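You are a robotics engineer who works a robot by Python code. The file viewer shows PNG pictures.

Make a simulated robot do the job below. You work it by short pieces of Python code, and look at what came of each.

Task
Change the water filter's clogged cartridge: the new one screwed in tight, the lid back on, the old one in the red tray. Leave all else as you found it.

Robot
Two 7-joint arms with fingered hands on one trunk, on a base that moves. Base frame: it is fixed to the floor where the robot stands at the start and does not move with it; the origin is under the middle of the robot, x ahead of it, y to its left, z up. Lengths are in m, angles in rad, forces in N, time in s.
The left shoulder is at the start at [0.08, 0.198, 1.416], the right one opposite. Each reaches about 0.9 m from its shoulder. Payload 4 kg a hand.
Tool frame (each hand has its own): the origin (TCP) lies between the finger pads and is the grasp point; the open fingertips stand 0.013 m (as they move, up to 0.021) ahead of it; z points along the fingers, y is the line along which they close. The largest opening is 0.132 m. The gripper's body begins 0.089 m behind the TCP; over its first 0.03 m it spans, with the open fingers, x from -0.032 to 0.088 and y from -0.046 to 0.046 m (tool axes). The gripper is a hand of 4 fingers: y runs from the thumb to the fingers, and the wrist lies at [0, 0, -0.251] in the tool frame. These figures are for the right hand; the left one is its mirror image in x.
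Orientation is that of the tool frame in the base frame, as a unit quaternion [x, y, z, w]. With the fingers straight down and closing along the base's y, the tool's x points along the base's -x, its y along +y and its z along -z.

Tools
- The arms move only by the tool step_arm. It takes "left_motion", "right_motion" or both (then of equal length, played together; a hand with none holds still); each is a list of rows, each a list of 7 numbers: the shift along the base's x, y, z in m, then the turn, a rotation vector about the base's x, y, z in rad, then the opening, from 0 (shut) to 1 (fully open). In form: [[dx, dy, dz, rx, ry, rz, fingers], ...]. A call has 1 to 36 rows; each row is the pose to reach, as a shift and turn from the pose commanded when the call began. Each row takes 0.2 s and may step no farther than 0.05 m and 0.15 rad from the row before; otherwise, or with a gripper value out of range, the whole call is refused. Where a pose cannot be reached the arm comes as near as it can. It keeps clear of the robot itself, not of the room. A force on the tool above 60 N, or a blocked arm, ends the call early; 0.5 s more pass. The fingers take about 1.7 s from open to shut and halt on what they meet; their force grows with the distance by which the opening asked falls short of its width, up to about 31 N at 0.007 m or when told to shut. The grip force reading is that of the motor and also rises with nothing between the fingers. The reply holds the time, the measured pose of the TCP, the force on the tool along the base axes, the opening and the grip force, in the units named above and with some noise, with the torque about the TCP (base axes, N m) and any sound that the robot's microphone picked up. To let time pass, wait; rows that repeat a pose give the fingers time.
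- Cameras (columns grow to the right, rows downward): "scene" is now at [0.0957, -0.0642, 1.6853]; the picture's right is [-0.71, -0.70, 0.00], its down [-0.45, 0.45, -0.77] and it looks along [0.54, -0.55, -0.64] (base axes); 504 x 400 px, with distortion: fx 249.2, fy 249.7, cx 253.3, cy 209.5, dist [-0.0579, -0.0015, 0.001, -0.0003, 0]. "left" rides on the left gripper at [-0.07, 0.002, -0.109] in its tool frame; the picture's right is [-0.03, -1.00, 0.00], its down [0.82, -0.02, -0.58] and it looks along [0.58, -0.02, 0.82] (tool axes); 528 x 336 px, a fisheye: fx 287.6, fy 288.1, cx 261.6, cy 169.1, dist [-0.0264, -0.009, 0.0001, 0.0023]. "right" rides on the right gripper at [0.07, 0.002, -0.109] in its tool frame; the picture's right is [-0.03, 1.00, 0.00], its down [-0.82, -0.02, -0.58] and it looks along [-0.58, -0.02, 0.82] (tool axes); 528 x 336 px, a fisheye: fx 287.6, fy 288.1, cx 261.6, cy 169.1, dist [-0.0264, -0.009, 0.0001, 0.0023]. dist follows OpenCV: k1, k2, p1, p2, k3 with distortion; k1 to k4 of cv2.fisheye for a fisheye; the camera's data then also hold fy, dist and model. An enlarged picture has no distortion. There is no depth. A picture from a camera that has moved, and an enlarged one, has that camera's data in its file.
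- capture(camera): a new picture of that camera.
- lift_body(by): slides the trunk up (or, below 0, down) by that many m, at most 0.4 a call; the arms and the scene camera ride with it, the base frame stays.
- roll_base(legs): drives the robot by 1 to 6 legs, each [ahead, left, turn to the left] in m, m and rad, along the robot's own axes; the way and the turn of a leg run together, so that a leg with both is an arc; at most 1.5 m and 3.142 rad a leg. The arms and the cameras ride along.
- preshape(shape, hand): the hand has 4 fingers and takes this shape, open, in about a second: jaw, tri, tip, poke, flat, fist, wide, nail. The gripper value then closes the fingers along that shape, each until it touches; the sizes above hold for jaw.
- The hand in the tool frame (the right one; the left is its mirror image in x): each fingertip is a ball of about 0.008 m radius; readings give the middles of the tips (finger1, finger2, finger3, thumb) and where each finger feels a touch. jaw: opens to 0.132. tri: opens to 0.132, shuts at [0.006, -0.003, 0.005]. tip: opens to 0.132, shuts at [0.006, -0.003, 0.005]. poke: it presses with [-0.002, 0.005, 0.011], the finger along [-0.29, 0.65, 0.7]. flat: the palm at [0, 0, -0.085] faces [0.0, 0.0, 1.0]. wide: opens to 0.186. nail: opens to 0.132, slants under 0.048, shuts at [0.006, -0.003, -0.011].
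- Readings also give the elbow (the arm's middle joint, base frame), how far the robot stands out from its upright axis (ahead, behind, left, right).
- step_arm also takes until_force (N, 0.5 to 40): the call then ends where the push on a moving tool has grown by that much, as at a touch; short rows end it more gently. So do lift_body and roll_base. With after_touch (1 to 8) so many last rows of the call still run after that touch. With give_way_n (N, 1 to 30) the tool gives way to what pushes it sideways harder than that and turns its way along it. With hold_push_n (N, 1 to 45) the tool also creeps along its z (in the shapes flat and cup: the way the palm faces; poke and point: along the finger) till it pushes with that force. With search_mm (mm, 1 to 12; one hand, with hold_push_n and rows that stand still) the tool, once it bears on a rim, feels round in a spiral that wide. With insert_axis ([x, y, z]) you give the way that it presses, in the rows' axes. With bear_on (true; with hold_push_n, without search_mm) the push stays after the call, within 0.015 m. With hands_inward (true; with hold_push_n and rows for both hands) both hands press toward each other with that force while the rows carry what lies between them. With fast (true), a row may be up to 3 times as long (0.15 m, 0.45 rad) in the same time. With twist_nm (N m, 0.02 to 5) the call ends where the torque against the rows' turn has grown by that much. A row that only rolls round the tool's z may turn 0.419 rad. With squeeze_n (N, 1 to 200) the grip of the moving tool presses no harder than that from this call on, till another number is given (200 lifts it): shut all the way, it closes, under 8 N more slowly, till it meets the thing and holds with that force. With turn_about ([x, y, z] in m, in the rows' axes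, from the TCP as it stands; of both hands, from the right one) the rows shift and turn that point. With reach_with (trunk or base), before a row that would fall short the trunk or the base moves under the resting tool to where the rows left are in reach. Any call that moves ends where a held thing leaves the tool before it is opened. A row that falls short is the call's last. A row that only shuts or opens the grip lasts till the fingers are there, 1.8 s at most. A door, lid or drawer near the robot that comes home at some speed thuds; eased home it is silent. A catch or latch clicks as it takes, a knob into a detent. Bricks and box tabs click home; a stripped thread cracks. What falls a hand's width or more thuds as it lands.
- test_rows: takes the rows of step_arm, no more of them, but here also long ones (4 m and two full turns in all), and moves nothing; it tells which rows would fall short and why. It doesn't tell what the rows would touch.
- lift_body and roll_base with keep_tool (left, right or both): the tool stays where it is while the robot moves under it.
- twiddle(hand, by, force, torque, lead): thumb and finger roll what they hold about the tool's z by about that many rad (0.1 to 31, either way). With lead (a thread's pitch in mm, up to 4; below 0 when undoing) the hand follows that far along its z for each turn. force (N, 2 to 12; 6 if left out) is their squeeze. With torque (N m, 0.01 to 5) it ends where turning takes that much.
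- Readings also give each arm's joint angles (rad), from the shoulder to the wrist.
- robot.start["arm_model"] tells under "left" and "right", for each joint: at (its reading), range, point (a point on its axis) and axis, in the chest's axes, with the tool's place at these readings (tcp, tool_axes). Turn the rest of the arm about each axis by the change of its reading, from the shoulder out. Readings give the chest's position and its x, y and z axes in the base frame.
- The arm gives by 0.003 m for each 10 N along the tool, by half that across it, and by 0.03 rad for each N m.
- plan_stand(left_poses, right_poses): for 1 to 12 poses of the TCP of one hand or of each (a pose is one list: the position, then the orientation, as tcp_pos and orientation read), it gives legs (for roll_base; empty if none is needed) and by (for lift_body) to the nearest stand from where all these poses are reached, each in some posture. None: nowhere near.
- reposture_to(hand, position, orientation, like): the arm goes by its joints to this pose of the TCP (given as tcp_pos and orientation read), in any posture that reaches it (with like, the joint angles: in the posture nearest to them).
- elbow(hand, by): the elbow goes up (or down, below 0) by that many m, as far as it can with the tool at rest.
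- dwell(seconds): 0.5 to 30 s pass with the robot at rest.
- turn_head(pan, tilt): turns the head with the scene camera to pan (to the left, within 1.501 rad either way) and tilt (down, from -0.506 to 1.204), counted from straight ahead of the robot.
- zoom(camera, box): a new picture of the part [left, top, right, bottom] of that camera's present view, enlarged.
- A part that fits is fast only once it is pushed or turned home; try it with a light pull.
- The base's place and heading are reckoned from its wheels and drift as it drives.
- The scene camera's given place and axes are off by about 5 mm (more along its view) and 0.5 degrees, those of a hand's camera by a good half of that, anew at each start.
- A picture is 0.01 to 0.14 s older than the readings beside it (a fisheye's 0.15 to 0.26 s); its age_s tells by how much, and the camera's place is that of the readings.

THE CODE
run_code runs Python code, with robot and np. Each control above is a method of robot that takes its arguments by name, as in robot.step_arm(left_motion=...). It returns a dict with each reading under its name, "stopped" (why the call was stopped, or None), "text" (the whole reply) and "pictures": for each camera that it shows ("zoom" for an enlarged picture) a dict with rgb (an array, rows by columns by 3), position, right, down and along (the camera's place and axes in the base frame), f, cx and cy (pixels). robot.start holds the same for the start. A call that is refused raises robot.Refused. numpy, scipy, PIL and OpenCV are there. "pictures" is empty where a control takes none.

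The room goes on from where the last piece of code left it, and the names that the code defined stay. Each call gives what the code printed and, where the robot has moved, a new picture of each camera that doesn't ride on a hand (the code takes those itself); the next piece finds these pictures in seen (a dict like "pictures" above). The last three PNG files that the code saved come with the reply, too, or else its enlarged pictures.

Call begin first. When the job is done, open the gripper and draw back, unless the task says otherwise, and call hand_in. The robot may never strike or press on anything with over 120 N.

Request:
begin()

```text
The code runs in /workdir/runs/start0.
time: 0.0
left_tcp_pos: [0.6337, -0.0433, 1.1459]
left_orientation: [0.0, 1.0, 0.0, 0.0]
left_wrist_force: [-0.4, -0.2, -0.7]
left_moment: [0.01, -0.01, -0.01]
left_finger_gap: 0.132
left_grip_force: 0.0
left_shape: jaw
left_fingertips: [[-0.0175, 0.0735, 0.0046], [0.0179, 0.0737, 0.0047], [0.0179, -0.0748, 0.0043], [-0.0181, -0.0741, 0.0046]]
left_joint angles: [-0.41, 1.07, 0.033, 0.939, 1.92, 2.782, -2.382]
left_elbow: [0.3673, 0.0729, 1.291]
right_tcp_pos: [0.2809, -0.3641, 0.9863]
right_orientation: [0.0, 1.0, 0.001, 0.0]
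right_wrist_force: [-0.9, 0.0, 0.0]
right_moment: [-0.01, -0.03, -0.01]
right_finger_gap: 0.1319
right_grip_force: 0.0
right_shape: jaw
right_fingertips: [[0.0177, 0.0738, 0.0057], [-0.0177, 0.0748, 0.0049], [-0.0182, -0.0745, 0.0047], [0.0177, -0.0742, 0.0047]]
right_joint angles: [0.696, -0.686, 0.935, 1.794, 1.911, 2.791, -0.356]
right_elbow: [0.0537, -0.1782, 1.1325]
trunk travel left (down, up): [-0.825, 0.015]
robot x, y, heading: [0.0002, 0.0013, -0.001]
stands out: [0.73, 0.275, 0.286, 0.447]
chest position: [0.0028, -0.0016, 1.4156]
chest axes: [[1.0, 0.0, -0.0022], [0.0, 1.0, 0.001], [0.0022, -0.001, 1.0]]
head pan, tilt: [-0.789, 0.691]
at 0 s; pictures: scene
```

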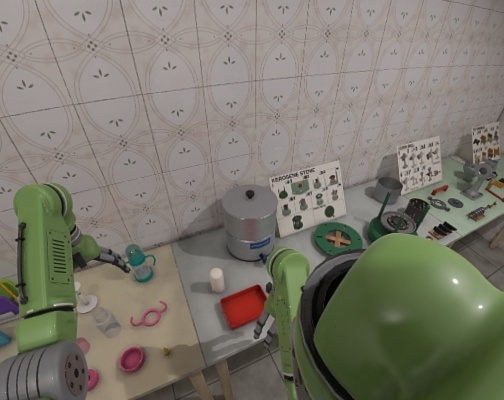

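```python
from PIL import Image
import json
print(robot.start.keys())
print(robot.start['arm_model'])
p=robot.start['pictures']['scene']
print({k:v for k,v in p.items() if k!='rgb'})
z=robot.zoom(camera='scene',box=[180,160,360,340])
print(z['text'])
z=robot.zoom(camera='scene',box=[205,175,295,275])
```

```text
dict_keys(['stopped', 'text', 'time', 'left_tcp_pos', 'left_orientation', 'left_wrist_force', 'left_moment', 'left_finger_gap', 'left_grip_force', 'left_shape', 'left_fingertips', 'left_joint angles', 'left_elbow', 'right_tcp_pos', 'right_orientation', 'right_wrist_force', 'right_moment', 'right_finger_gap', 'right_grip_force', 'right_shape', 'right_fingertips', 'right_joint angles', 'right_elbow', 'trunk travel left (down, up)', 'robot x, y, heading', 'stands out', 'chest position', 'chest axes', 'head pan, tilt', 'pictures', 'arm_model'])
{'left': {'at': [-0.4098, 1.07024, 0.03281, 0.93951, 1.91934, 2.78258, -2.3829], 'range': [[-1.8675, 1.8675], [-1.15192, 2.16421], [-0.45379, 1.65806], [0.03491, 2.56563], [-2.86234, 2.86234], [-2.86234, 2.86234], [-3.00197, 3.00197]], 'point': [[0.0767, 0.1991, 0.1002], [0.0769, 0.199, 0.0001], [0.2122, 0.1402, -0.0801], [0.3647, 0.074, -0.1233], [0.4594, 0.0328, -0.1108], [0.6287, -0.0407, -0.016], [0.6291, -0.0409, -0.086]], 'axis': [[-0.0022, 0.001, 1.0], [-0.3984, -0.9172, 0.0001], [-0.3984, -0.9172, 0.0001], [-0.3984, -0.9172, 0.0001], [-0.816, 0.3544, -0.4566], [-0.6312, 0.5966, 0.4957], [-0.0046, 0.0026, 1.0]], 'slides': [False, False, False, False, False, False, False], 'tcp': [0.6299, -0.0414, -0.2674], 'tool_axes': [[-1.0, -0.0007, -0.0046], [-0.0006, 1.0, -0.0026], [0.0046, -0.0026, -1.0]]}, 'right': {'at': [0.69708, -0.68644, 0.9355, 1.79437, 1.91148, 2.79148, -0.35657], 'range': [[-1.8675, 1.8675], [-1.15192, 2.16421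], [-0.45379, 1.65806], [0.03491, 2.56563], [-2.86234, 2.86234], [-2.86234, 2.86234], [-3.00197, 3.00197]], 'point': [[0.0767, -0.196, 0.1006], [0.0769, -0.1961, 0.0005], [-0.0045, -0.1279, -0.1296], [0.0544, -0.177, -0.2833], [0.1336, -0.2433, -0.2707], [0.275, -0.3618, -0.1758], [0.2753, -0.3619, -0.2458]], 'axis': [[0.0022, -0.001, -1.0], [-0.6419, -0.7668, -0.0006], [-0.6419, -0.7668, -0.0006], [-0.6419, -0.7668, -0.0006], [0.6817, -0.5711, 0.4573], [0.8132, -0.303, -0.4969], [0.0036, -0.0012, -1.0]], 'slides': [False, False, False, False, False, False, False], 'tcp': [0.276, -0.3621, -0.4272], 'tool_axes': [[-1.0, 0.0001, -0.0036], [0.0001, 1.0, -0.0012], [0.0036, -0.0012, -1.0]]}}
{'position': array([ 0.0957, -0.0642,  1.6853]), 'right': array([-0.7096, -0.7046,  0.0008]), 'down': array([-0.4505,  0.4528, -0.7694]), 'along': array([ 0.5417, -0.5463, -0.6388]), 'f': 249.2, 'cx': 253.3, 'cy': 209.5, 'fy': 249.7, 'dist': array([-0.0579, -0.0015,  0.001 , -0.0003,  0.    ]), 'model': 'radial', 'age_s': 0.028}
2.15 times; it has an f, cx and cy of its own
at 0 s; pictures: 002_zoom.png, 003_zoom.png
```

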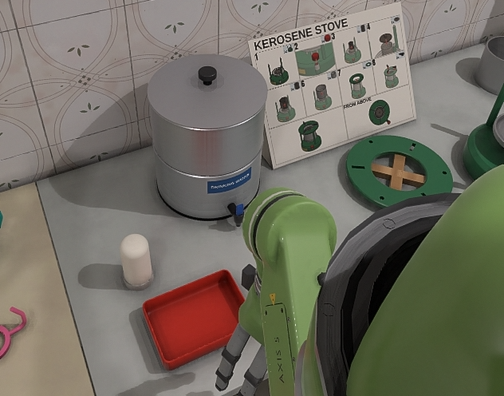

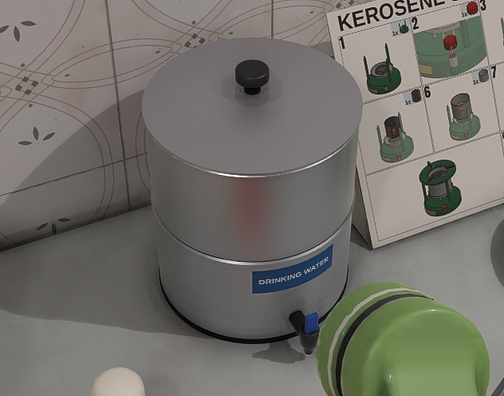

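```python
import cv2
from scipy.spatial.transform import Rotation as R
np.set_printoptions(precision=4,suppress=True)
def ray(p,u,v):
    f=p['f'];fy=p.get('fy',f)
    K=np.array([[f,0,p['cx']],[0,fy,p['cy']],[0,0,1.]])
    pt=np.array([[[u,v]]],float)
    m=p.get('model',None)
    if m is None or p.get('dist') is None:
        x,y=(u-p['cx'])/f,(v-p['cy'])/fy
    elif m=='radial':
        x,y=cv2.undistortPoints(pt,K,np.array(p['dist'],float))[0,0]
    else:
        x,y=cv2.fisheye.undistortPoints(pt,K,np.array(p['dist'],float)[:4])[0,0]
    d=x*np.array(p['right'])+y*np.array(p['down'])+np.array(p['along'])
    return np.array(p['position']),d/np.linalg.norm(d)
def onz(p,u,v,z):
    o,d=ray(p,u,v); return o+d*(z-o[2])/d[2]
def proj(p,P):
    P=np.atleast_2d(P)-np.array(p['position'])
    c=np.stack([P@p['right'],P@p['down'],P@p['along']],1)
    f=p['f'];fy=p.get('fy',f)
    K=np.array([[f,0,p['cx']],[0,fy,p['cy']],[0,0,1.]])
    m=p.get('model',None)
    if m is None or p.get('dist') is None:
        return np.stack([f*c[:,0]/c[:,2]+p['cx'],fy*c[:,1]/c[:,2]+p['cy']],1)
    if m=='radial':
        return cv2.projectPoints(c,np.zeros(3),np.zeros(3),K,np.array(p['dist'],float))[0][:,0]
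    return cv2.fisheye.projectPoints(c[None],np.zeros(3),np.zeros(3),K,np.array(p['dist'],float)[:4])[0][0]
def tri(*obs):
    A=np.zeros((3,3));b=np.zeros(3);rs=[]
    for p,u,v in obs:
        o,d=ray(p,u,v);M=np.eye(3)-np.outer(d,d);A+=M;b+=M@o;rs.append((o,M))
    X=np.linalg.solve(A,b)
    return X,[np.linalg.norm(M@(X-o)) for o,M in rs]
def save(p,name,s=1):
    im=Image.fromarray(p['rgb'] if isinstance(p,dict) else p)
    if s!=1: im=im.resize((int(im.width*s),int(im.height*s)),Image.LANCZOS)
    im.save(name)
def cap(c):
    return robot.capture(camera=c)['pictures'][c]
def zm(c,box):
    return robot.zoom(camera=c,box=box)['pictures']['zoom']
S0=robot.start['pictures']['scene']
for z in (0.75,0.85,0.9):
    print(z,[onz(S0,u,v,z) for u,v in [(217,288),(250,250),(245,305),(205,366),(172,243),(502,220)]])
ims=[]
for pan,tilt in [(-1.3,0.8),(0,0.8),(1.2,0.7)]:
    robot.turn_head(pan=pan,tilt=tilt)
    p=cap('scene'); ims.append(p)
    save(p,f'pan{pan}.png',1.5)
```

```text
0.75 [array([ 0.6292, -0.3821,  0.75  ]), array([ 0.681 , -0.6318,  0.75  ]), array([ 0.4876, -0.4124,  0.75  ]), array([ 0.4203, -0.1595,  0.75  ]), array([ 0.9946, -0.3837,  0.75  ]), array([-0.2374, -1.8494,  0.75  ])]
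0.85 [array([ 0.5721, -0.3481,  0.85  ]), array([ 0.6184, -0.5711,  0.85  ]), array([ 0.4457, -0.3752,  0.85  ]), array([ 0.3856, -0.1493,  0.85  ]), array([ 0.8985, -0.3495,  0.85  ]), array([-0.2018, -1.6586,  0.85  ])]
0.9 [array([ 0.5436, -0.3311,  0.9   ]), array([ 0.5872, -0.5407,  0.9   ]), array([ 0.4247, -0.3565,  0.9   ]), array([ 0.3682, -0.1442,  0.9   ]), array([ 0.8504, -0.3324,  0.9   ]), array([-0.184 , -1.5631,  0.9   ])]
at 5 s; pictures: scene, pan-1.3.png, pan0.png, pan1.2.png
```

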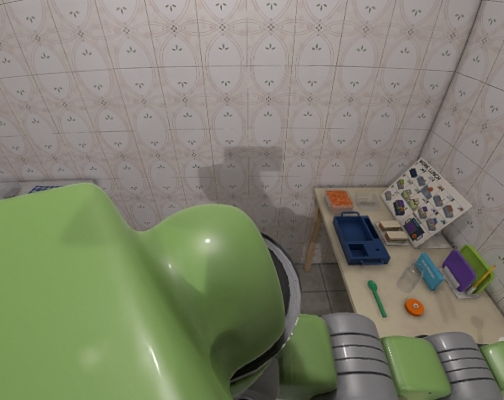

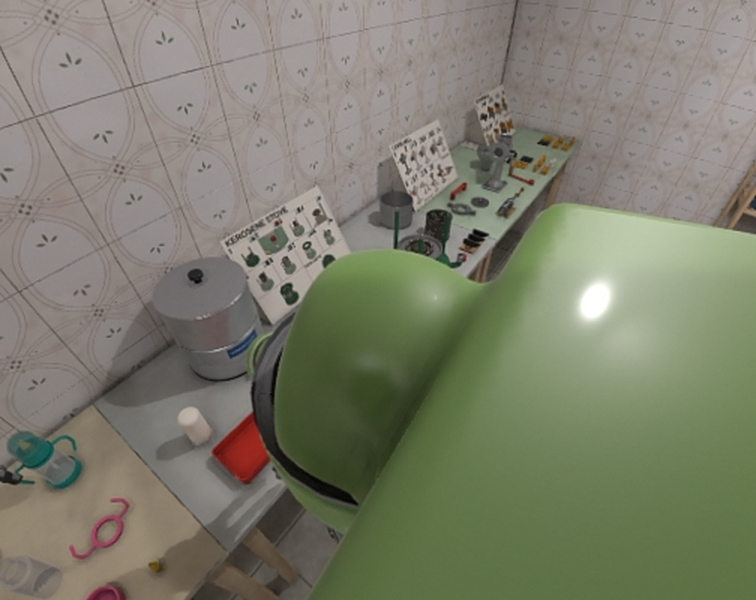

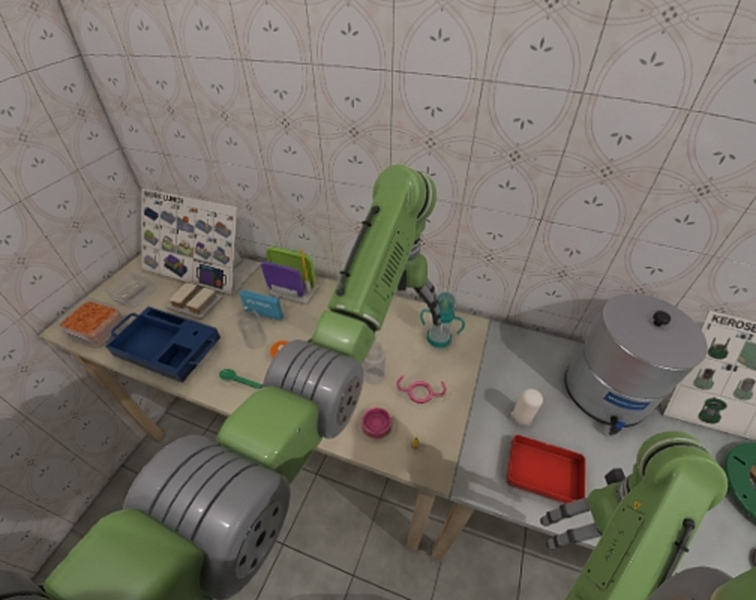

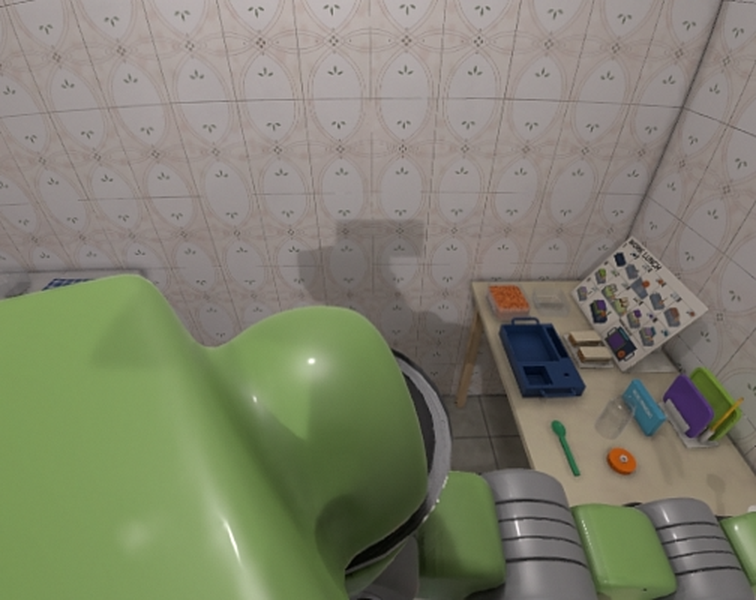

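```python
S1=ims[1]
robot.turn_head(pan=-0.45,tilt=0.8)
S2=cap('scene')
L0=cap('left');R0=cap('right')
save(S2,'a.png',2);save(L0,'b.png',1.5);save(R0,'c.png',1.5)
print(S1['position'],S2['position'])
```

```text
[ 0.1169 -0.0016  1.6761] [ 0.1085 -0.0379  1.6759]
at 7 s; pictures: scene, a.png, b.png, c.png
```

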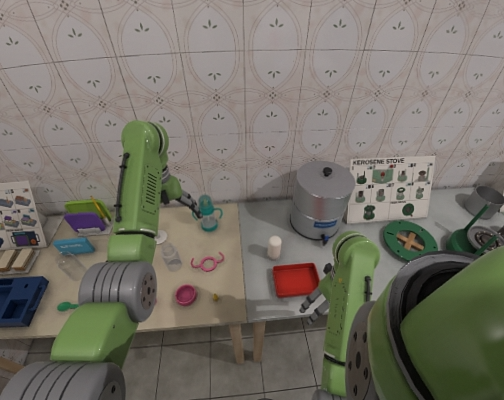

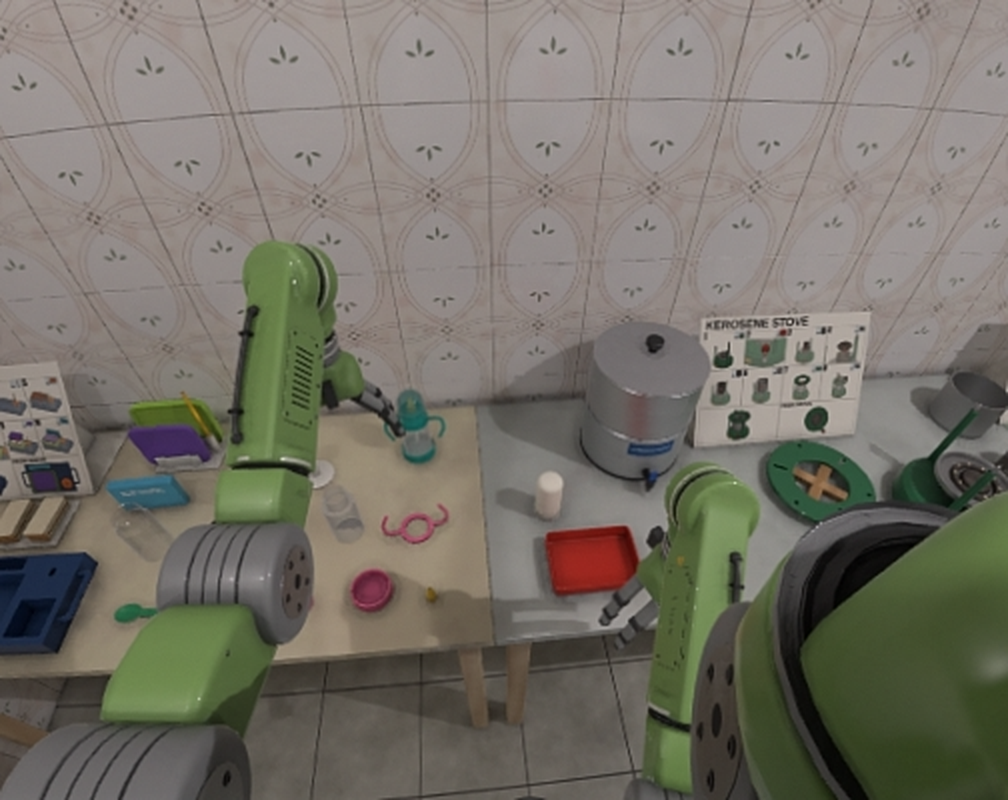

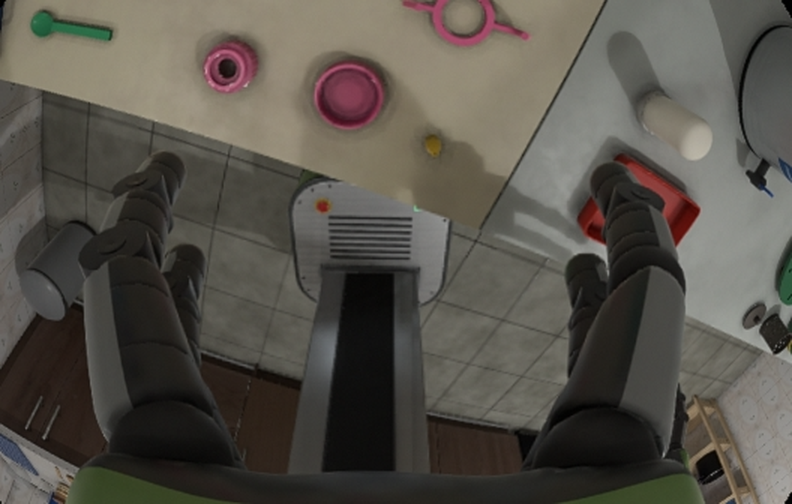

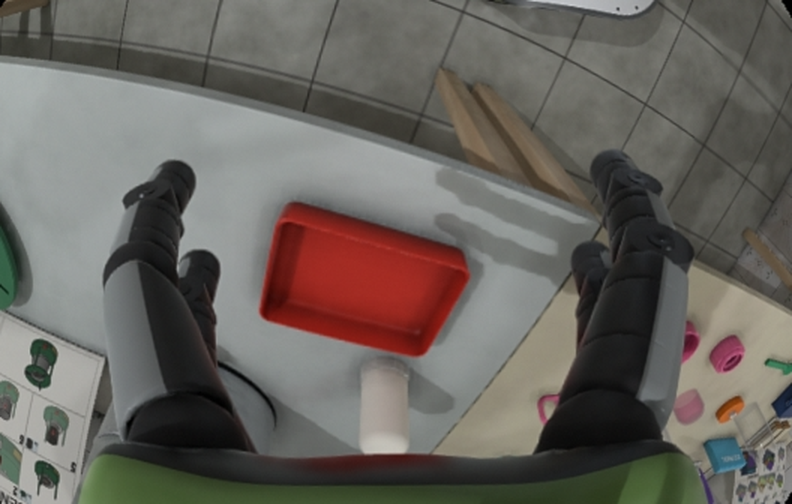

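```python
# tray far-left corner
print('tray FL',tri((S2,546/2,533/2),(R0,420/1.5,354/1.5)))
print('tray FR',tri((S2,630/2,527/2),(R0,262/1.5,315/1.5)))
print('tray NL',tri((S2,553/2,592/2),(R0,468/1.5,272/1.5),))
print('corner',tri((S2,495/2,641/2),(L0,481/1.5,228/1.5),(R0,603/1.5,218/1.5)))
print('yellow',tri((S2,432/2,594/2),(L0,433/1.5,145/1.5)))
print('cart top',tri((S2,549/2,481/2),(L0,696/1.5,140/1.5)))
print('knob',tri((S2,655/2,342/2),(S1,661/1.5,317/1.5),(S0,205+252/5.6,175+72/3.96)))
z1=zm('left',[410,40,490,120]);z2=zm('right',[220,225,295,310]);z3=zm('scene',[250,225,300,270])
```

```text
tray FL (array([ 0.5539, -0.3429,  0.7944]), [np.float64(0.0007649763399387037), np.float64(0.0007649763399386056)])
tray FR (array([ 0.4832, -0.4949,  0.809 ]), [np.float64(0.0007462782804441261), np.float64(0.0007462782804440946)])
tray NL (array([ 0.4444, -0.2986,  0.7901]), [np.float64(0.0057380189754642034), np.float64(0.005738018975464118)])
corner (array([ 0.4091, -0.1653,  0.7697]), [np.float64(0.004180598271210438), np.float64(0.002703724246834821), np.float64(0.002633066599412401)])
yellow (array([ 0.5318, -0.0909,  0.7948]), [np.float64(0.0008451052984868309), np.float64(0.0008451052984868002)])
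cart top (array([ 0.6045, -0.3705,  0.8888]), [np.float64(0.0009824813651497033), np.float64(0.000982481365149845)])
knob (array([ 0.6871, -0.6423,  1.0828]), [np.float64(0.00036178464300497997), np.float64(0.001771887542575596), np.float64(0.0021260349335375022)])
at 7 s; pictures: 016_zoom.png, 017_zoom.png, 018_zoom.png
```

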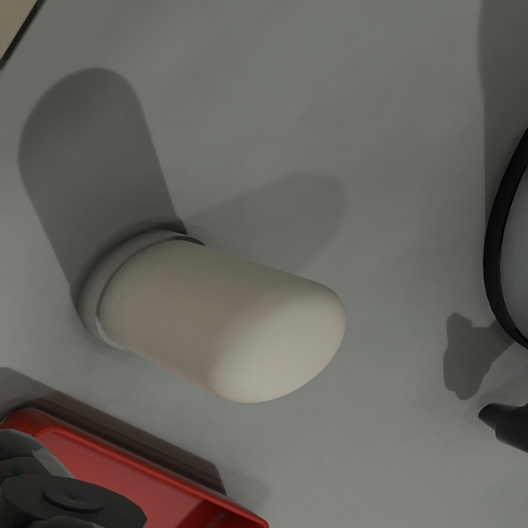

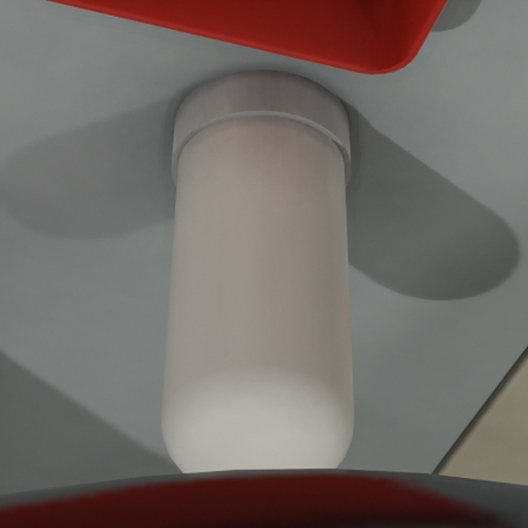

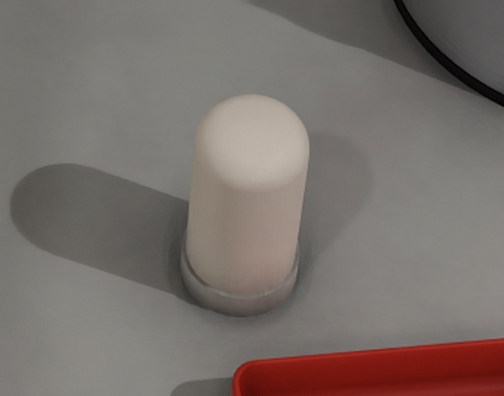

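```python
Z=zm('scene',[280,155,365,250]); save(Z,'a.png',2)
print(Z['rgb'].shape,{k:v for k,v in Z.items() if k!='rgb'})
zt=0.77
a=onz(S2,495/2,641/2,zt);b=onz(S2,475/2,406/2,zt);c=onz(S2,280/2,657/2,zt);d=onz(S2,600/2,631/2,zt); e=onz(S2,900/2,377/2,zt)
print(a,b,c,d,e,np.arctan2(*(b-a)[[1,0]]),np.arctan2(*(c-d)[[1,0]])-np.pi/2)
```

```text
(396, 504, 3) {'position': array([ 0.1085, -0.0379,  1.6759]), 'right': array([-0.4365, -0.8997,  0.0001]), 'down': array([-0.6467,  0.3136, -0.6953]), 'along': array([ 0.6256, -0.3035, -0.7187]), 'f': 1023.5, 'cx': -36.1, 'cy': 227.3, 'age_s': 0.032}
[ 0.4119 -0.1622  0.77  ] [ 0.975  -0.3671  0.77  ] [0.5478 0.1926 0.77  ] [ 0.3445 -0.3403  0.77  ] [ 0.5543 -1.5157  0.77  ] -0.3489719799622397 -0.36441025598312393
at 7 s; pictures: a.png
```

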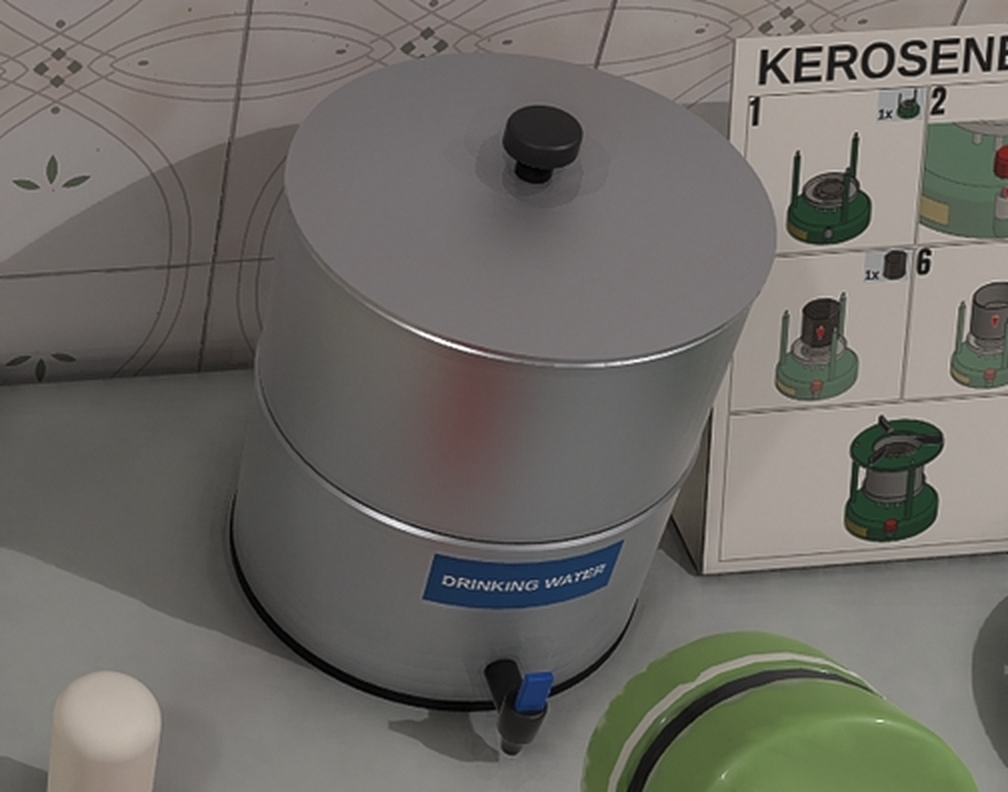

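```python
from scipy.optimize import least_squares
def fitc(P):
    P=np.array(P)[:,:2];A=np.c_[2*P,np.ones(len(P))];s=np.linalg.lstsq(A,(P**2).sum(1),rcond=None)[0]
    r=np.sqrt(s[2]+s[0]**2+s[1]**2);return s[:2],r,np.linalg.norm(P-s[:2],axis=1)-r
foot=[(230,530),(245,600),(300,660),(380,699),(460,711),(580,680),(620,645)]
print(fitc([onz(Z,u/2,v/2,0.77) for u,v in foot]))
lid=[(286,180),(320,100),(400,62),(480,53),(600,68),(720,135),(776,240),(740,315),(600,361),(450,340),(340,275)]
for z in (1.0,1.02,1.04,1.06): print(z,fitc([onz(Z,u/2,v/2,z) for u,v in lid])[:2],onz(Z,543/2,125/2,z+0.03))
mid=[(257,370),(290,450),(360,505),(440,535),(540,543),(620,527),(680,485)]
for z in (0.88,0.9,0.92): print(z,fitc([onz(Z,u/2,v/2,z) for u,v in mid])[:2])
h=-0.355
def qdown(yaw): return (R.from_euler('z',yaw)*R.from_quat([0,1,0,0])).as_quat()
print(robot.plan_stand(right_poses=[[0.69,-0.64,1.0,*qdown(h)],[0.69,-0.64,1.22,*qdown(h)],[0.605,-0.37,0.86,*qdown(h)]]))
print(robot.plan_stand(left_poses=[[0.69,-0.64,1.0,*qdown(h)],[0.69,-0.64,1.22,*qdown(h)],[0.605,-0.37,0.86,*qdown(h)]]))
```

```text
(array([ 0.697 , -0.6516]), np.float64(0.11779963833515382), array([-0.001 ,  0.0008,  0.0008,  0.    , -0.001 , -0.0009,  0.0011]))
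1.0 (array([ 0.731, -0.689]), np.float64(0.12684180207258905)) [ 0.7457 -0.7026  1.03  ]
1.02 (array([ 0.7126, -0.6698]), np.float64(0.12308853081729787)) [ 0.726 -0.682  1.05 ]
1.04 (array([ 0.6941, -0.6505]), np.float64(0.11933525956200458)) [ 0.7062 -0.6614  1.07  ]
1.06 (array([ 0.6757, -0.6312]), np.float64(0.11558198830671694)) [ 0.6865 -0.6409  1.09  ]
0.88 (array([ 0.7189, -0.6758]), np.float64(0.12288371101741988))
0.9 (array([ 0.7036, -0.6598]), np.float64(0.11979579266040193))
0.92 (array([ 0.6882, -0.6437]), np.float64(0.11670787430338356))
{'stopped': None, 'text': 'legs: [[0.075, -0.3, 0.0], [0.0, 0.0, 0.524]]\nby: 0.0', 'legs': [[0.075, -0.3, 0.0], [0.0, 0.0, 0.524]], 'by': 0.0, 'pictures': {}}
{'stopped': None, 'text': 'legs: [[0.225, -0.525, 0.0]]\nby: 0.0', 'legs': [[0.225, -0.525, 0.0]], 'by': 0.0, 'pictures': {}}
at 7 s; pictures: scene
```

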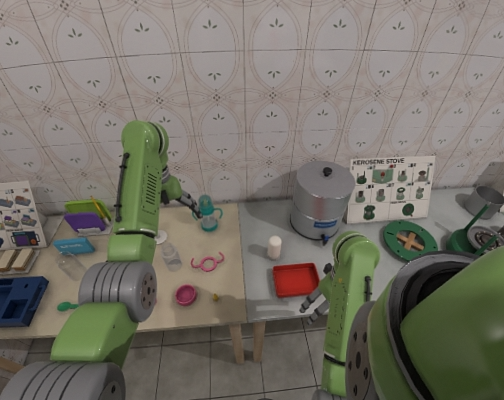

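```python
st=dict(robot.start)
G={'left':1.0,'right':1.0}
def upd(r):
    for k,v in r.items():
        if k!='pictures': st[k]=v
    return r
def pos(hn): return np.array(st[hn+'_tcp_pos'])
def rot(hn): return R.from_quat(st[hn+'_orientation'])
def Rdown(yaw): return R.from_euler('z',yaw)*R.from_quat([0,1,0,0])
def yawof(hn):
    y=rot(hn).apply([0,1,0]); return np.arctan2(-y[0],y[1])
def show(hn,r=None):
    print(hn,'t',st['time'],'pos',pos(hn),'yaw %.3f'%yawof(hn),'z',rot(hn).apply([0,0,1]),'F',st[hn+'_wrist_force'],'M',st[hn+'_moment'],'gap',st[hn+'_finger_gap'],'gf',st[hn+'_grip_force'],'q',st[hn+'_joint angles'],'STOP:',st['stopped'])
    for k in st:
        if 'sound' in k or 'touch' in k:
            if r is not None and k in r: print('   ',k,r[k])
def rows_to(hn,P=None,Rt=None,g=None,step=0.03,astep=0.12,n=None,rv=None):
    d=np.zeros(3) if P is None else np.array(P)-pos(hn)
    if rv is None: rv=np.zeros(3) if Rt is None else (Rt*rot(hn).inv()).as_rotvec()
    rv=np.array(rv,float)
    if g is None: g=G[hn]
    if n is None: n=int(max(1,np.ceil(np.linalg.norm(d)/step),np.ceil(np.linalg.norm(rv)/astep)))
    return [[*(d*(i+1)/n),*(rv*(i+1)/n),g] for i in range(n)]
def run(hn,rows,quiet=False,**kw):
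    rows=[[float(x) for x in r] for r in rows]
    r=upd(robot.step_arm(**{hn+'_motion':rows},**kw)); G[hn]=rows[-1][6]
    if not quiet: show(hn,r)
    return r
def go(hn,P=None,Rt=None,g=None,step=0.03,astep=0.12,n=None,rv=None,quiet=False,**kw):
    return run(hn,rows_to(hn,P,Rt,g,step,astep,n,rv),quiet,**kw)
def rel(hn,d=(0,0,0),rv=(0,0,0),g=None,step=0.03,astep=0.12,n=None,quiet=False,**kw):
    return go(hn,pos(hn)+np.array(d),None,g,step,astep,n,rv,quiet,**kw)
def test(hn,P=None,Rt=None,rv=None,n=6):
    rows=[[float(x) for x in r] for r in rows_to(hn,P,Rt,n=n,rv=rv)]
    print(robot.test_rows(**{hn+'_motion':rows})['text'])
upd(robot.dwell(seconds=0.5))
test('left',[0.42,0.15,1.2]);test('right',[0.35,-0.3,1.2])
print('column',[onz(L0,370/1.5,268/1.5,z) for z in (0.2,0.3)],'base front',[onz(L0,370/1.5,172/1.5,z) for z in (0.2,0.3)])
```

```text
left hand would fall short: row 4, 5, 6 (row 4: joint 3, 6 at its end (1 is at the shoulder); short by 0.039 m and 0.0 rad; no clear posture reaches the last pose from here; it does with the base -0.141 m ahead and 0.141 to the left; it does with the tool turned by [0.0, -0.524, 0.0] rad about the base axes; with reach_with the robot looks for a place from which the rows are in reach)
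left fingertips at the last pose, as now bent (base frame): [[0.438, 0.225, 1.196], [0.402, 0.225, 1.196], [0.402, 0.077, 1.196], [0.438, 0.077, 1.196]]
right hand would fall short: row 1, 2, 3, 4, 5, 6 (row 1: the arm would meet the robot's body; short by 0.029 m and 0.0 rad; no clear posture reaches the last pose from here; it does with the base -0.141 m ahead and 0.141 to the left; it does with the tool turned by [-0.367, -0.367, 0.0] rad about the base axes; with reach_with the robot looks for a place from which the rows are in reach)
right fingertips at the last pose, as now bent (base frame): [[0.33, -0.225, 1.196], [0.366, -0.225, 1.196], [0.366, -0.373, 1.196], [0.33, -0.373, 1.196]]
column [array([-0.097 ,  0.0077,  0.2   ]), array([-0.0209,  0.003 ,  0.3   ])] base front [array([0.2242, 0.0071, 0.2   ]), array([0.2699, 0.0025, 0.3   ])]
at 8 s; pictures: scene
```

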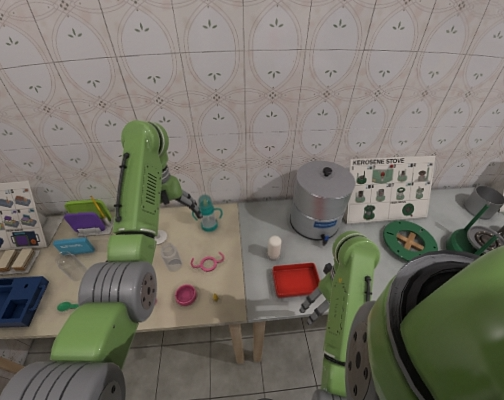

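```python
AM=robot.start['arm_model']
def fk(hn,q,full=False):
    m=AM[hn];T=np.eye(4);pts=[]
    for i in range(7):
        ax=np.array(m['axis'][i]);ax/=np.linalg.norm(ax);p=np.array(m['point'][i])
        pts.append(T[:3,:3]@p+T[:3,3])
        Ri=R.from_rotvec(ax*(q[i]-m['at'][i])).as_matrix()
        Ti=np.eye(4);Ti[:3,:3]=Ri;Ti[:3,3]=p-Ri@p;T=T@Ti
    P=T[:3,:3]@np.array(m['tcp'])+T[:3,3];Rm=T[:3,:3]@np.array(m['tool_axes']).T
    return (P,Rm,pts) if full else (P,Rm)
def ik(hn,P,Rm,q0):
    rg=np.array(AM[hn]['range'])
    def f(q):
        p,r=fk(hn,q);return np.r_[p-P,0.3*R.from_matrix(r@Rm.T).as_rotvec()]
    s=least_squares(f,np.clip(q0,rg[:,0]+1e-3,rg[:,1]-1e-3),bounds=(rg[:,0],rg[:,1]),max_nfev=40)
    return s.x,np.linalg.norm(s.fun)
# planar map: radius from shoulder axis vs height (chest frame), tool down
def ikdown(hn,r,z,q0):
    rg=np.array(AM[hn]['range']);sh=np.array(AM[hn]['point'][1])
    def f(x):
        q=np.r_[0,x,0];p,Rm=fk(hn,q);return np.r_[np.linalg.norm(p[:2]-sh[:2])-r,p[2]-z,0.3*(Rm[:,2]-[0,0,-1])]
    s=least_squares(f,np.clip(q0[1:6],rg[1:6,0]+1e-3,rg[1:6,1]-1e-3),bounds=(rg[1:6,0],rg[1:6,1]),max_nfev=25)
    return s.x,np.linalg.norm(s.fun)
import time;t=time.time()
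rs=np.arange(0.25,0.7,0.05);print('     ',rs)
for z in np.arange(1.3,0.74,-0.1):
    print('%.2f'%z,['%3d'%(1000*ikdown('left',r,z-1.4156,np.array(AM['left']['at']))[1]) for r in rs])
print(time.time()-t)
```

```text
[0.25 0.3  0.35 0.4  0.45 0.5  0.55 0.6  0.65]
1.30 ['242', '196', '149', '104', ' 61', ' 36', ' 12', '  0', ' 13']
1.20 [' 88', ' 88', ' 84', ' 63', ' 21', '  0', '  0', '  0', '  3']
1.10 [' 15', ' 18', ' 11', '  0', '  0', '  0', '  0', '  0', '  4']
1.00 ['  0', '  0', '  0', '  0', '  0', '  0', '  0', '  0', ' 18']
0.90 ['  0', '  0', '  0', '  0', '  0', '  0', '  0', '  6', ' 43']
0.80 ['  0', '  0', '  0', '  0', '  0', '  0', ' 10', ' 45', ' 80']
1.8842322826385498
at 8 s; pictures: none, as the robot has not moved
```

```python
test('right',[0.47,-0.38,1.07]);test('left',[0.59,0.33,1.2])
go('right',[0.47,-0.38,1.07]);go('right',[0.57,-0.40,1.2])
go('left',[0.62,0.15,1.19]);go('left',[0.59,0.33,1.2])
print(st['stands out'],st['chest position'])
```

```text
every row is in reach
right fingertips at the last pose, as now bent (base frame): [[0.45, -0.305, 1.066], [0.486, -0.305, 1.066], [0.486, -0.453, 1.066], [0.45, -0.453, 1.066]]
every row is in reach
left fingertips at the last pose, as now bent (base frame): [[0.608, 0.405, 1.196], [0.572, 0.405, 1.196], [0.572, 0.257, 1.196], [0.608, 0.257, 1.196]]
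right t 10.1 pos [ 0.4684 -0.3795  1.0683] yaw -0.000 z [-0.002  0.002 -1.   ] F [0.4, -0.1, -0.9] M [-0.04, 0.01, -0.01] gap 0.1319 gf 0.0 q [0.44, -0.215, 1.377, 0.838, 2.023, 2.667, 0.012] STOP: None
right t 12.5 pos [ 0.5716 -0.3999  1.2011] yaw -0.000 z [-0.002  0.002 -1.   ] F [0.3, -0.6, 0.1] M [0.0, 0.01, 0.04] gap 0.1319 gf 0.1 q [0.391, 0.497, 1.3, 0.229, 1.963, 2.733, 0.002] STOP: None
left t 15.0 pos [0.6174 0.1534 1.1902] yaw -0.000 z [ 0.  0. -1.] F [-0.7, -0.5, 0.6] M [-0.01, 0.0, 0.01] gap 0.132 gf 0.0 q [-0.082, 0.513, 1.197, 0.302, 1.998, 2.695, -2.632] STOP: None
left t 16.7 pos [0.59   0.3314 1.2048] yaw 0.000 z [-0.002 -0.002 -1.   ] F [-0.2, -0.7, 0.2] M [-0.05, -0.04, 0.04] gap 0.132 gf 0.1 q [0.26, 0.49, 1.374, 0.131, 2.04, 2.649, -2.934] STOP: None
[0.684, 0.275, 0.415, 0.481] [0.0051, 0.0006, 1.4306]
at 17 s; pictures: scene
```

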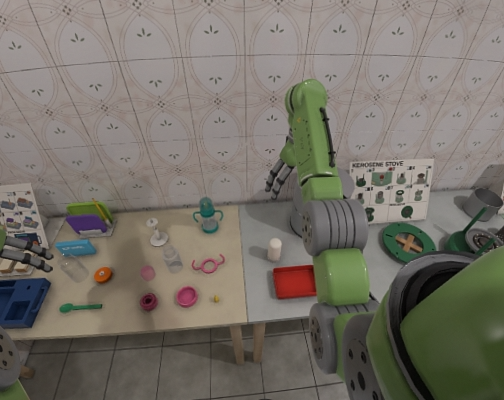

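```python
r=upd(robot.roll_base(legs=[[0,0,-0.355],[0,-0.39,0],[0.10,0,0]]))
print(r['text'])
robot.turn_head(pan=0,tilt=0.95)
S3=cap('scene');save(S3,'a.png',2)
L1=cap('left');save(L1,'b.png',1.5)
```

```text
time: 22.0
left_tcp_pos: [0.6315, -0.2918, 1.2029]
left_orientation: [0.176, 0.984, 0.0, -0.001]
left_wrist_force: [-0.7, 0.7, 0.2]
left_moment: [-0.01, -0.01, 0.03]
left_finger_gap: 0.132
left_grip_force: 0.1
left_shape: jaw
left_fingertips: [[-0.0175, 0.0735, 0.0046], [0.0179, 0.0737, 0.0047], [0.0179, -0.0748, 0.0043], [-0.0181, -0.0741, 0.0046]]
left_joint angles: [0.257, 0.483, 1.382, 0.131, 2.037, 2.649, -2.932]
left_elbow: [0.3332, -0.261, 1.3669]
right_tcp_pos: [0.3613, -0.9689, 1.2039]
right_orientation: [0.175, 0.985, 0.001, -0.002]
right_wrist_force: [-0.2, 0.4, 0.3]
right_moment: [0.02, -0.03, -0.01]
right_finger_gap: 0.1319
right_grip_force: 0.1
right_shape: jaw
right_fingertips: [[0.0177, 0.0738, 0.0057], [-0.0177, 0.0748, 0.0049], [-0.0182, -0.0745, 0.0047], [0.0177, -0.0742, 0.0047]]
right_joint angles: [0.393, 0.499, 1.304, 0.225, 1.962, 2.737, -0.003]
right_elbow: [0.1409, -0.77, 1.3548]
trunk travel left (down, up): [-0.84, 0.0]
robot x, y, heading: [-0.0336, -0.3995, -0.356]
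stands out: [0.686, 0.275, 0.413, 0.481]
chest position: [-0.0304, -0.3992, 1.4299]
chest axes: [[0.938, -0.3466, -0.0055], [0.3466, 0.938, 0.0002], [0.0051, -0.0021, 1.0]]
head pan, tilt: [-0.452, 0.799]
at 23 s; pictures: scene, a.png, b.png
```

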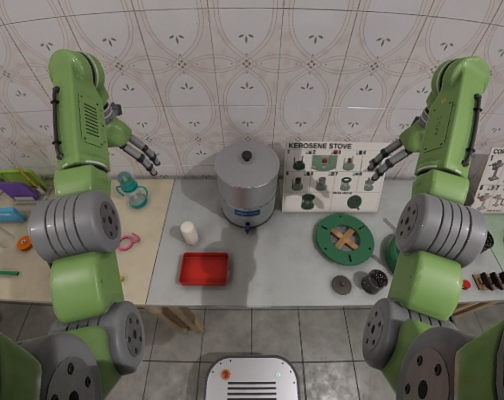

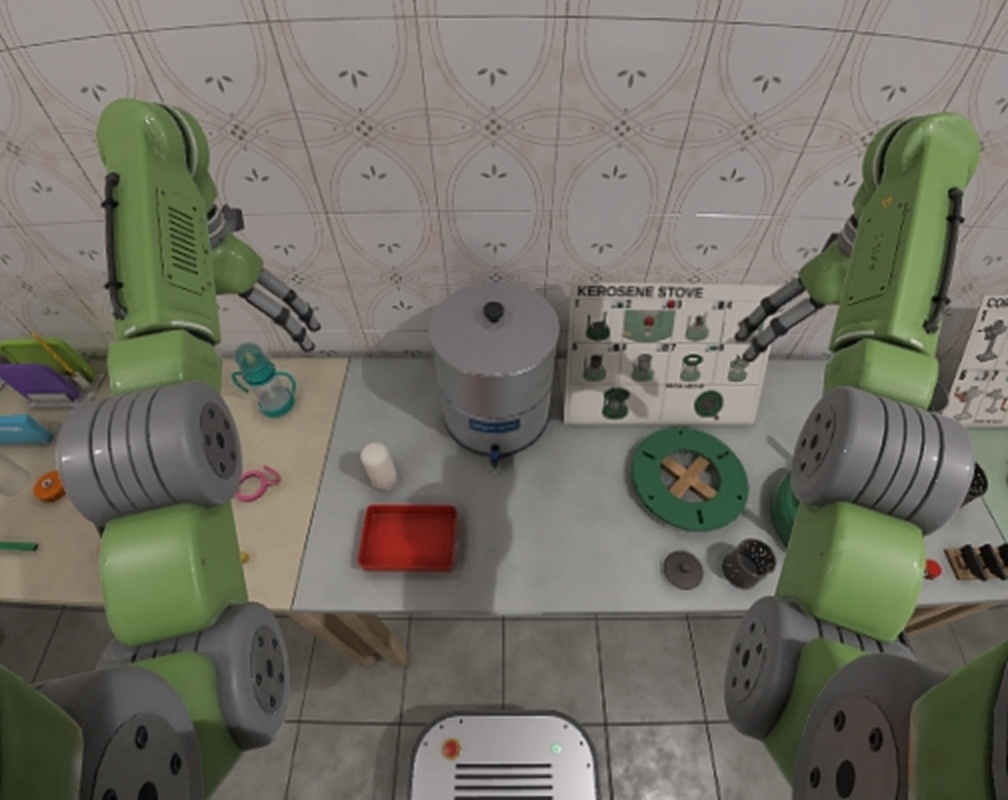

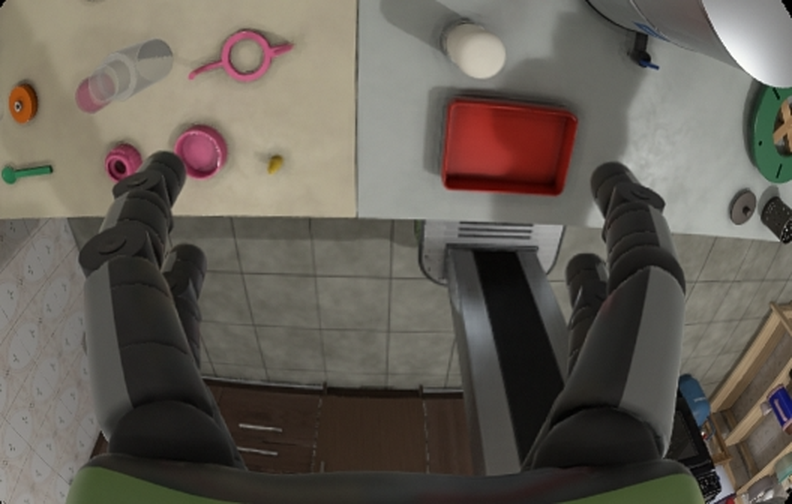

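```python
r=upd(robot.roll_base(legs=[[0.16,0,0]]))
print(st['robot x, y, heading'],st['stopped'])
robot.turn_head(pan=0,tilt=1.0)
S4=cap('scene');save(S4,'a.png',2)
Z4=zm('scene',[195,130,300,260]);save(Z4,'b.png',2)
```

```text
[0.1105, -0.4493, -0.356] None
at 27 s; pictures: scene, a.png, b.png
```

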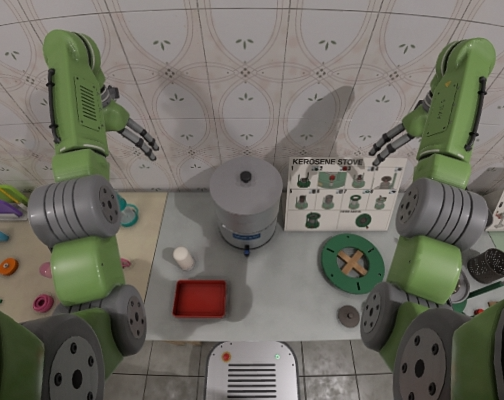

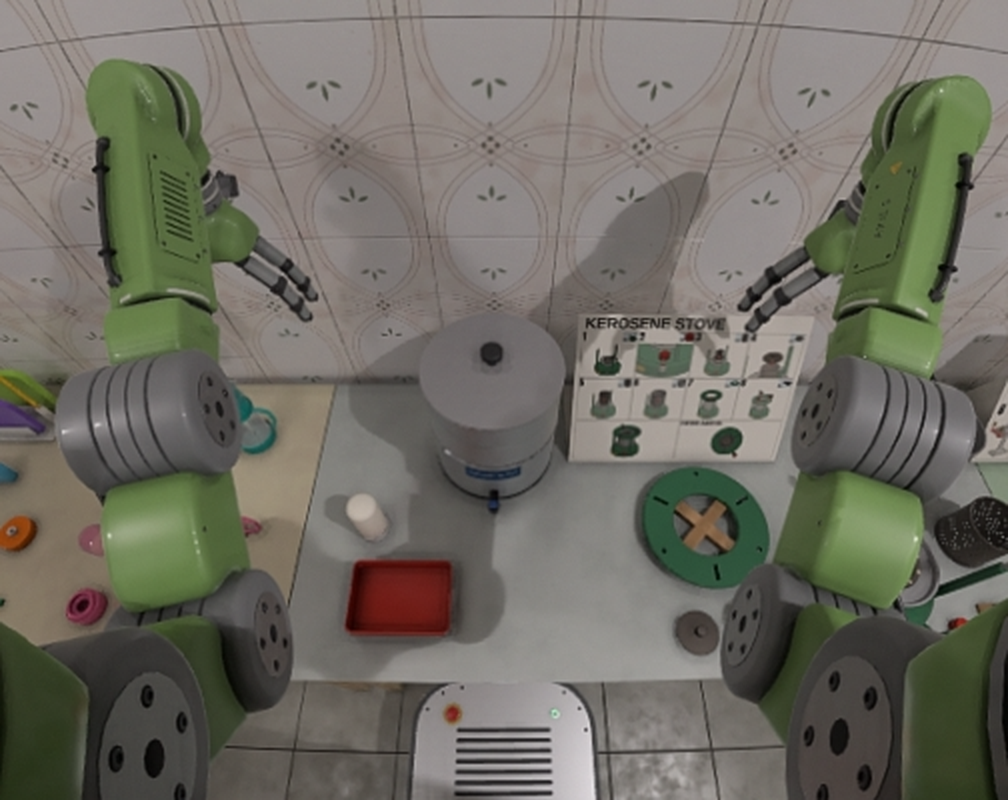

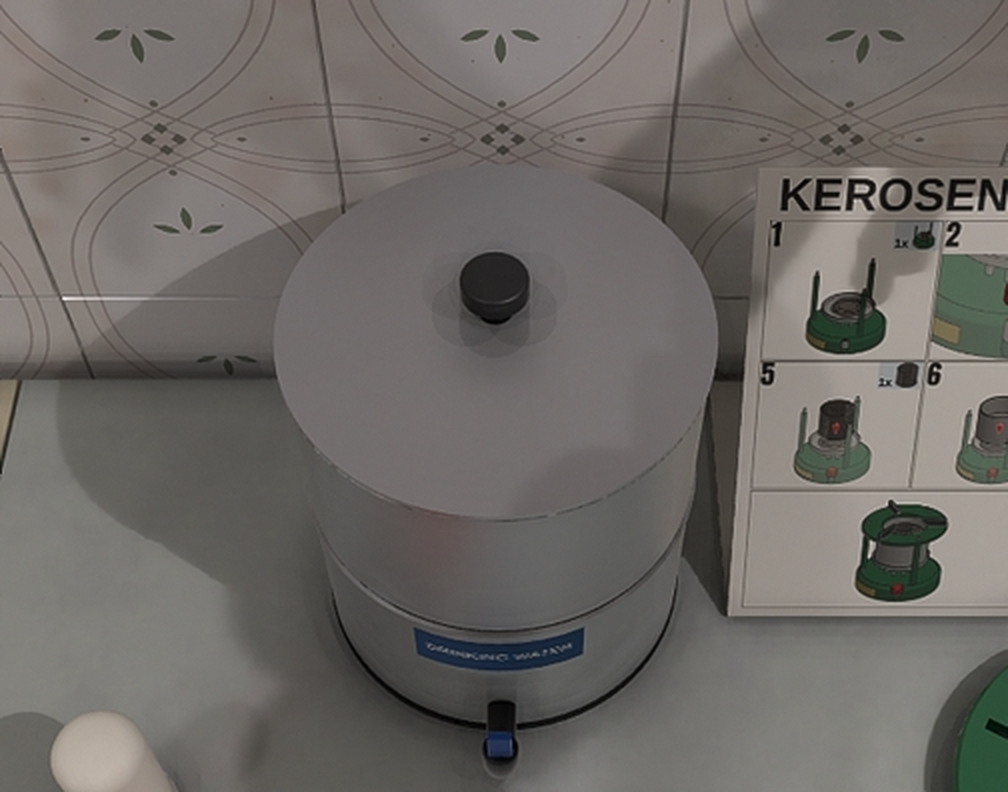

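```python
H=-0.356
nv=np.array([np.cos(H),np.sin(H),0]);lv=np.array([-np.sin(H),np.cos(H),0])
def W(n,l,z): return n*nv+l*lv+np.array([0,0,z])
def NL(P): return np.array([P@nv,P@lv,P[2]])
K0=tri((Z,543/2,125/2),(Z4,494/2,278/2));print(K0,NL(K0[0]))
print(fitc([onz(Z4,u/2,v/2,1.04) for u,v in [(274,335),(310,235),(400,180),(490,166),(600,185),(680,240),(718,335),(680,440),(600,500),(500,519),(390,498),(310,435)]])[:2])
print(fitc([onz(Z4,u/2,v/2,0.77) for u,v in [(333,610),(380,682),(440,718),(560,719),(630,680),(673,610)]])[:2])
Ph=np.array([K0[0][0],K0[0][1],1.2])
test('right',Ph-0.1*lv-0.03*nv);test('right',Ph)
go('right',Ph-0.1*lv-0.03*nv)
R1=cap('right');save(R1,'a.png',1.5)
go('right',Ph)
R2=cap('right');save(R2,'b.png',1.5)
```

```text
(array([ 0.6877, -0.6431,  1.0874]), [np.float64(0.0010082058934340942), np.float64(0.0010082058934340863)]) [ 0.8687 -0.3631  1.0874]
(array([ 0.6925, -0.6447]), np.float64(0.11955527295791223))
(array([ 0.6985, -0.6463]), np.float64(0.11985321421278636))
every row is in reach
right fingertips at the last pose, as now bent (base frame): [[0.631, -0.652, 1.196], [0.665, -0.665, 1.196], [0.613, -0.804, 1.196], [0.58, -0.791, 1.196]]
every row is in reach
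right fingertips at the last pose, as now bent (base frame): [[0.694, -0.569, 1.196], [0.728, -0.582, 1.196], [0.676, -0.72, 1.196], [0.643, -0.708, 1.196]]
right t 29.3 pos [ 0.6241 -0.725   1.2024] yaw -0.358 z [-0.0043 -0.0013 -1.    ] F [-0.3, 0.0, 0.7] M [0.0, -0.03, 0.0] gap 0.1319 gf 0.0 q [-0.239, 0.374, 1.396, 0.284, 1.869, 2.834, 0.539] STOP: None
right t 31.4 pos [ 0.6851 -0.6461  1.199 ] yaw -0.356 z [-0.002   0.0004 -1.    ] F [-0.1, -0.1, -0.9] M [0.02, 0.01, -0.02] gap 0.1319 gf 0.0 q [-0.389, 0.702, 0.953, 0.36, 1.995, 2.698, 0.813] STOP: None
at 31 s; pictures: scene, a.png, b.png
```

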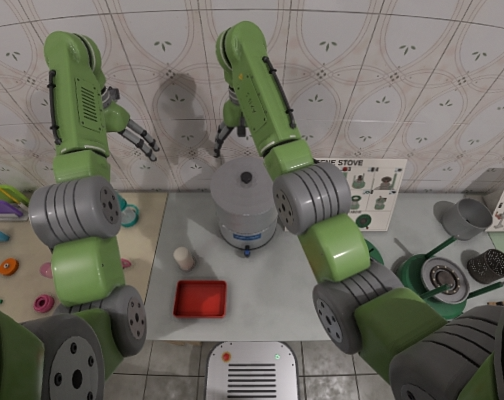

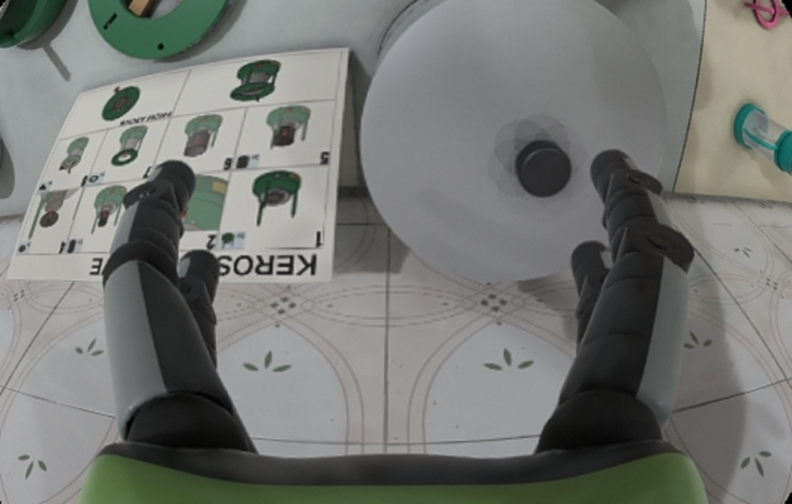

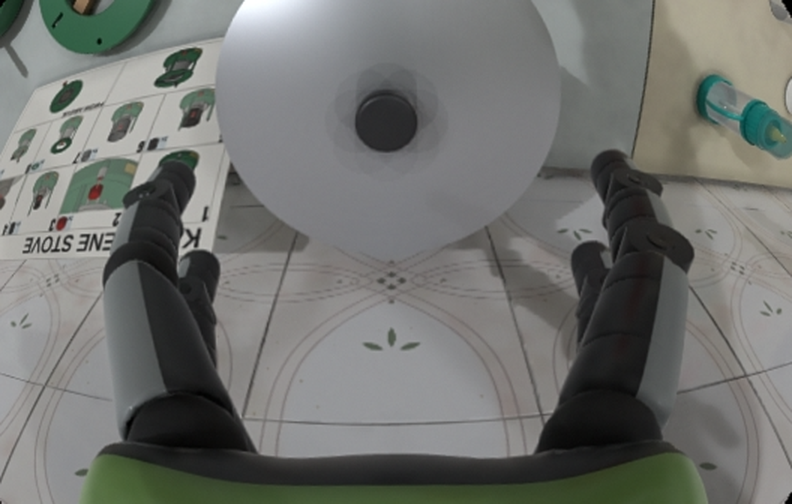

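```python
K=tri((R1,545/1.5,171/1.5),(R2,386/1.5,123/1.5));print(K)
print(tri((R1,545/1.5,171/1.5),(R2,386/1.5,123/1.5),(Z4,494/2,278/2)))
e1=[(361,130),(370,70),(410,10),(375,200),(430,260),(490,283),(560,265),(665,110),(640,45)]
e2=[(216,90),(235,20),(230,165),(300,235),(390,263),(480,228),(545,155),(561,85),(540,15)]
for z in (1.03,1.04,1.05,1.06):
    print(z,fitc([onz(R1,u/1.5,v/1.5,z) for u,v in e1])[:2],fitc([onz(R2,u/1.5,v/1.5,z) for u,v in e2])[:2])
print(np.linalg.norm(onz(R2,355/1.5,122/1.5,K[0][2])-onz(R2,417/1.5,122/1.5,K[0][2])))
Zk=zm('right',[217,45,297,125])
```

```text
(array([ 0.6868, -0.6518,  1.0816]), [np.float64(0.0007031628958079314), np.float64(0.000703162895807855)])
(array([ 0.6893, -0.6494,  1.0794]), [np.float64(0.0022192016975285905), np.float64(0.003371506054944234), np.float64(0.005324436982426698)])
1.03 (array([ 0.6898, -0.6501]), np.float64(0.11935871945694485)) (array([ 0.6943, -0.6557]), np.float64(0.11966711014548108))
1.04 (array([ 0.6852, -0.6518]), np.float64(0.11509590804776541)) (array([ 0.6917, -0.6544]), np.float64(0.11535633528433568))
1.05 (array([ 0.6806, -0.6535]), np.float64(0.1108330966385897)) (array([ 0.689 , -0.6532]), np.float64(0.11104556042318611))
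1.06 (array([ 0.6759, -0.6553]), np.float64(0.10657028522941345)) (array([ 0.6864, -0.652 ]), np.float64(0.10673478556203941))
0.033706133378105685
at 31 s; pictures: 051_zoom.png
```

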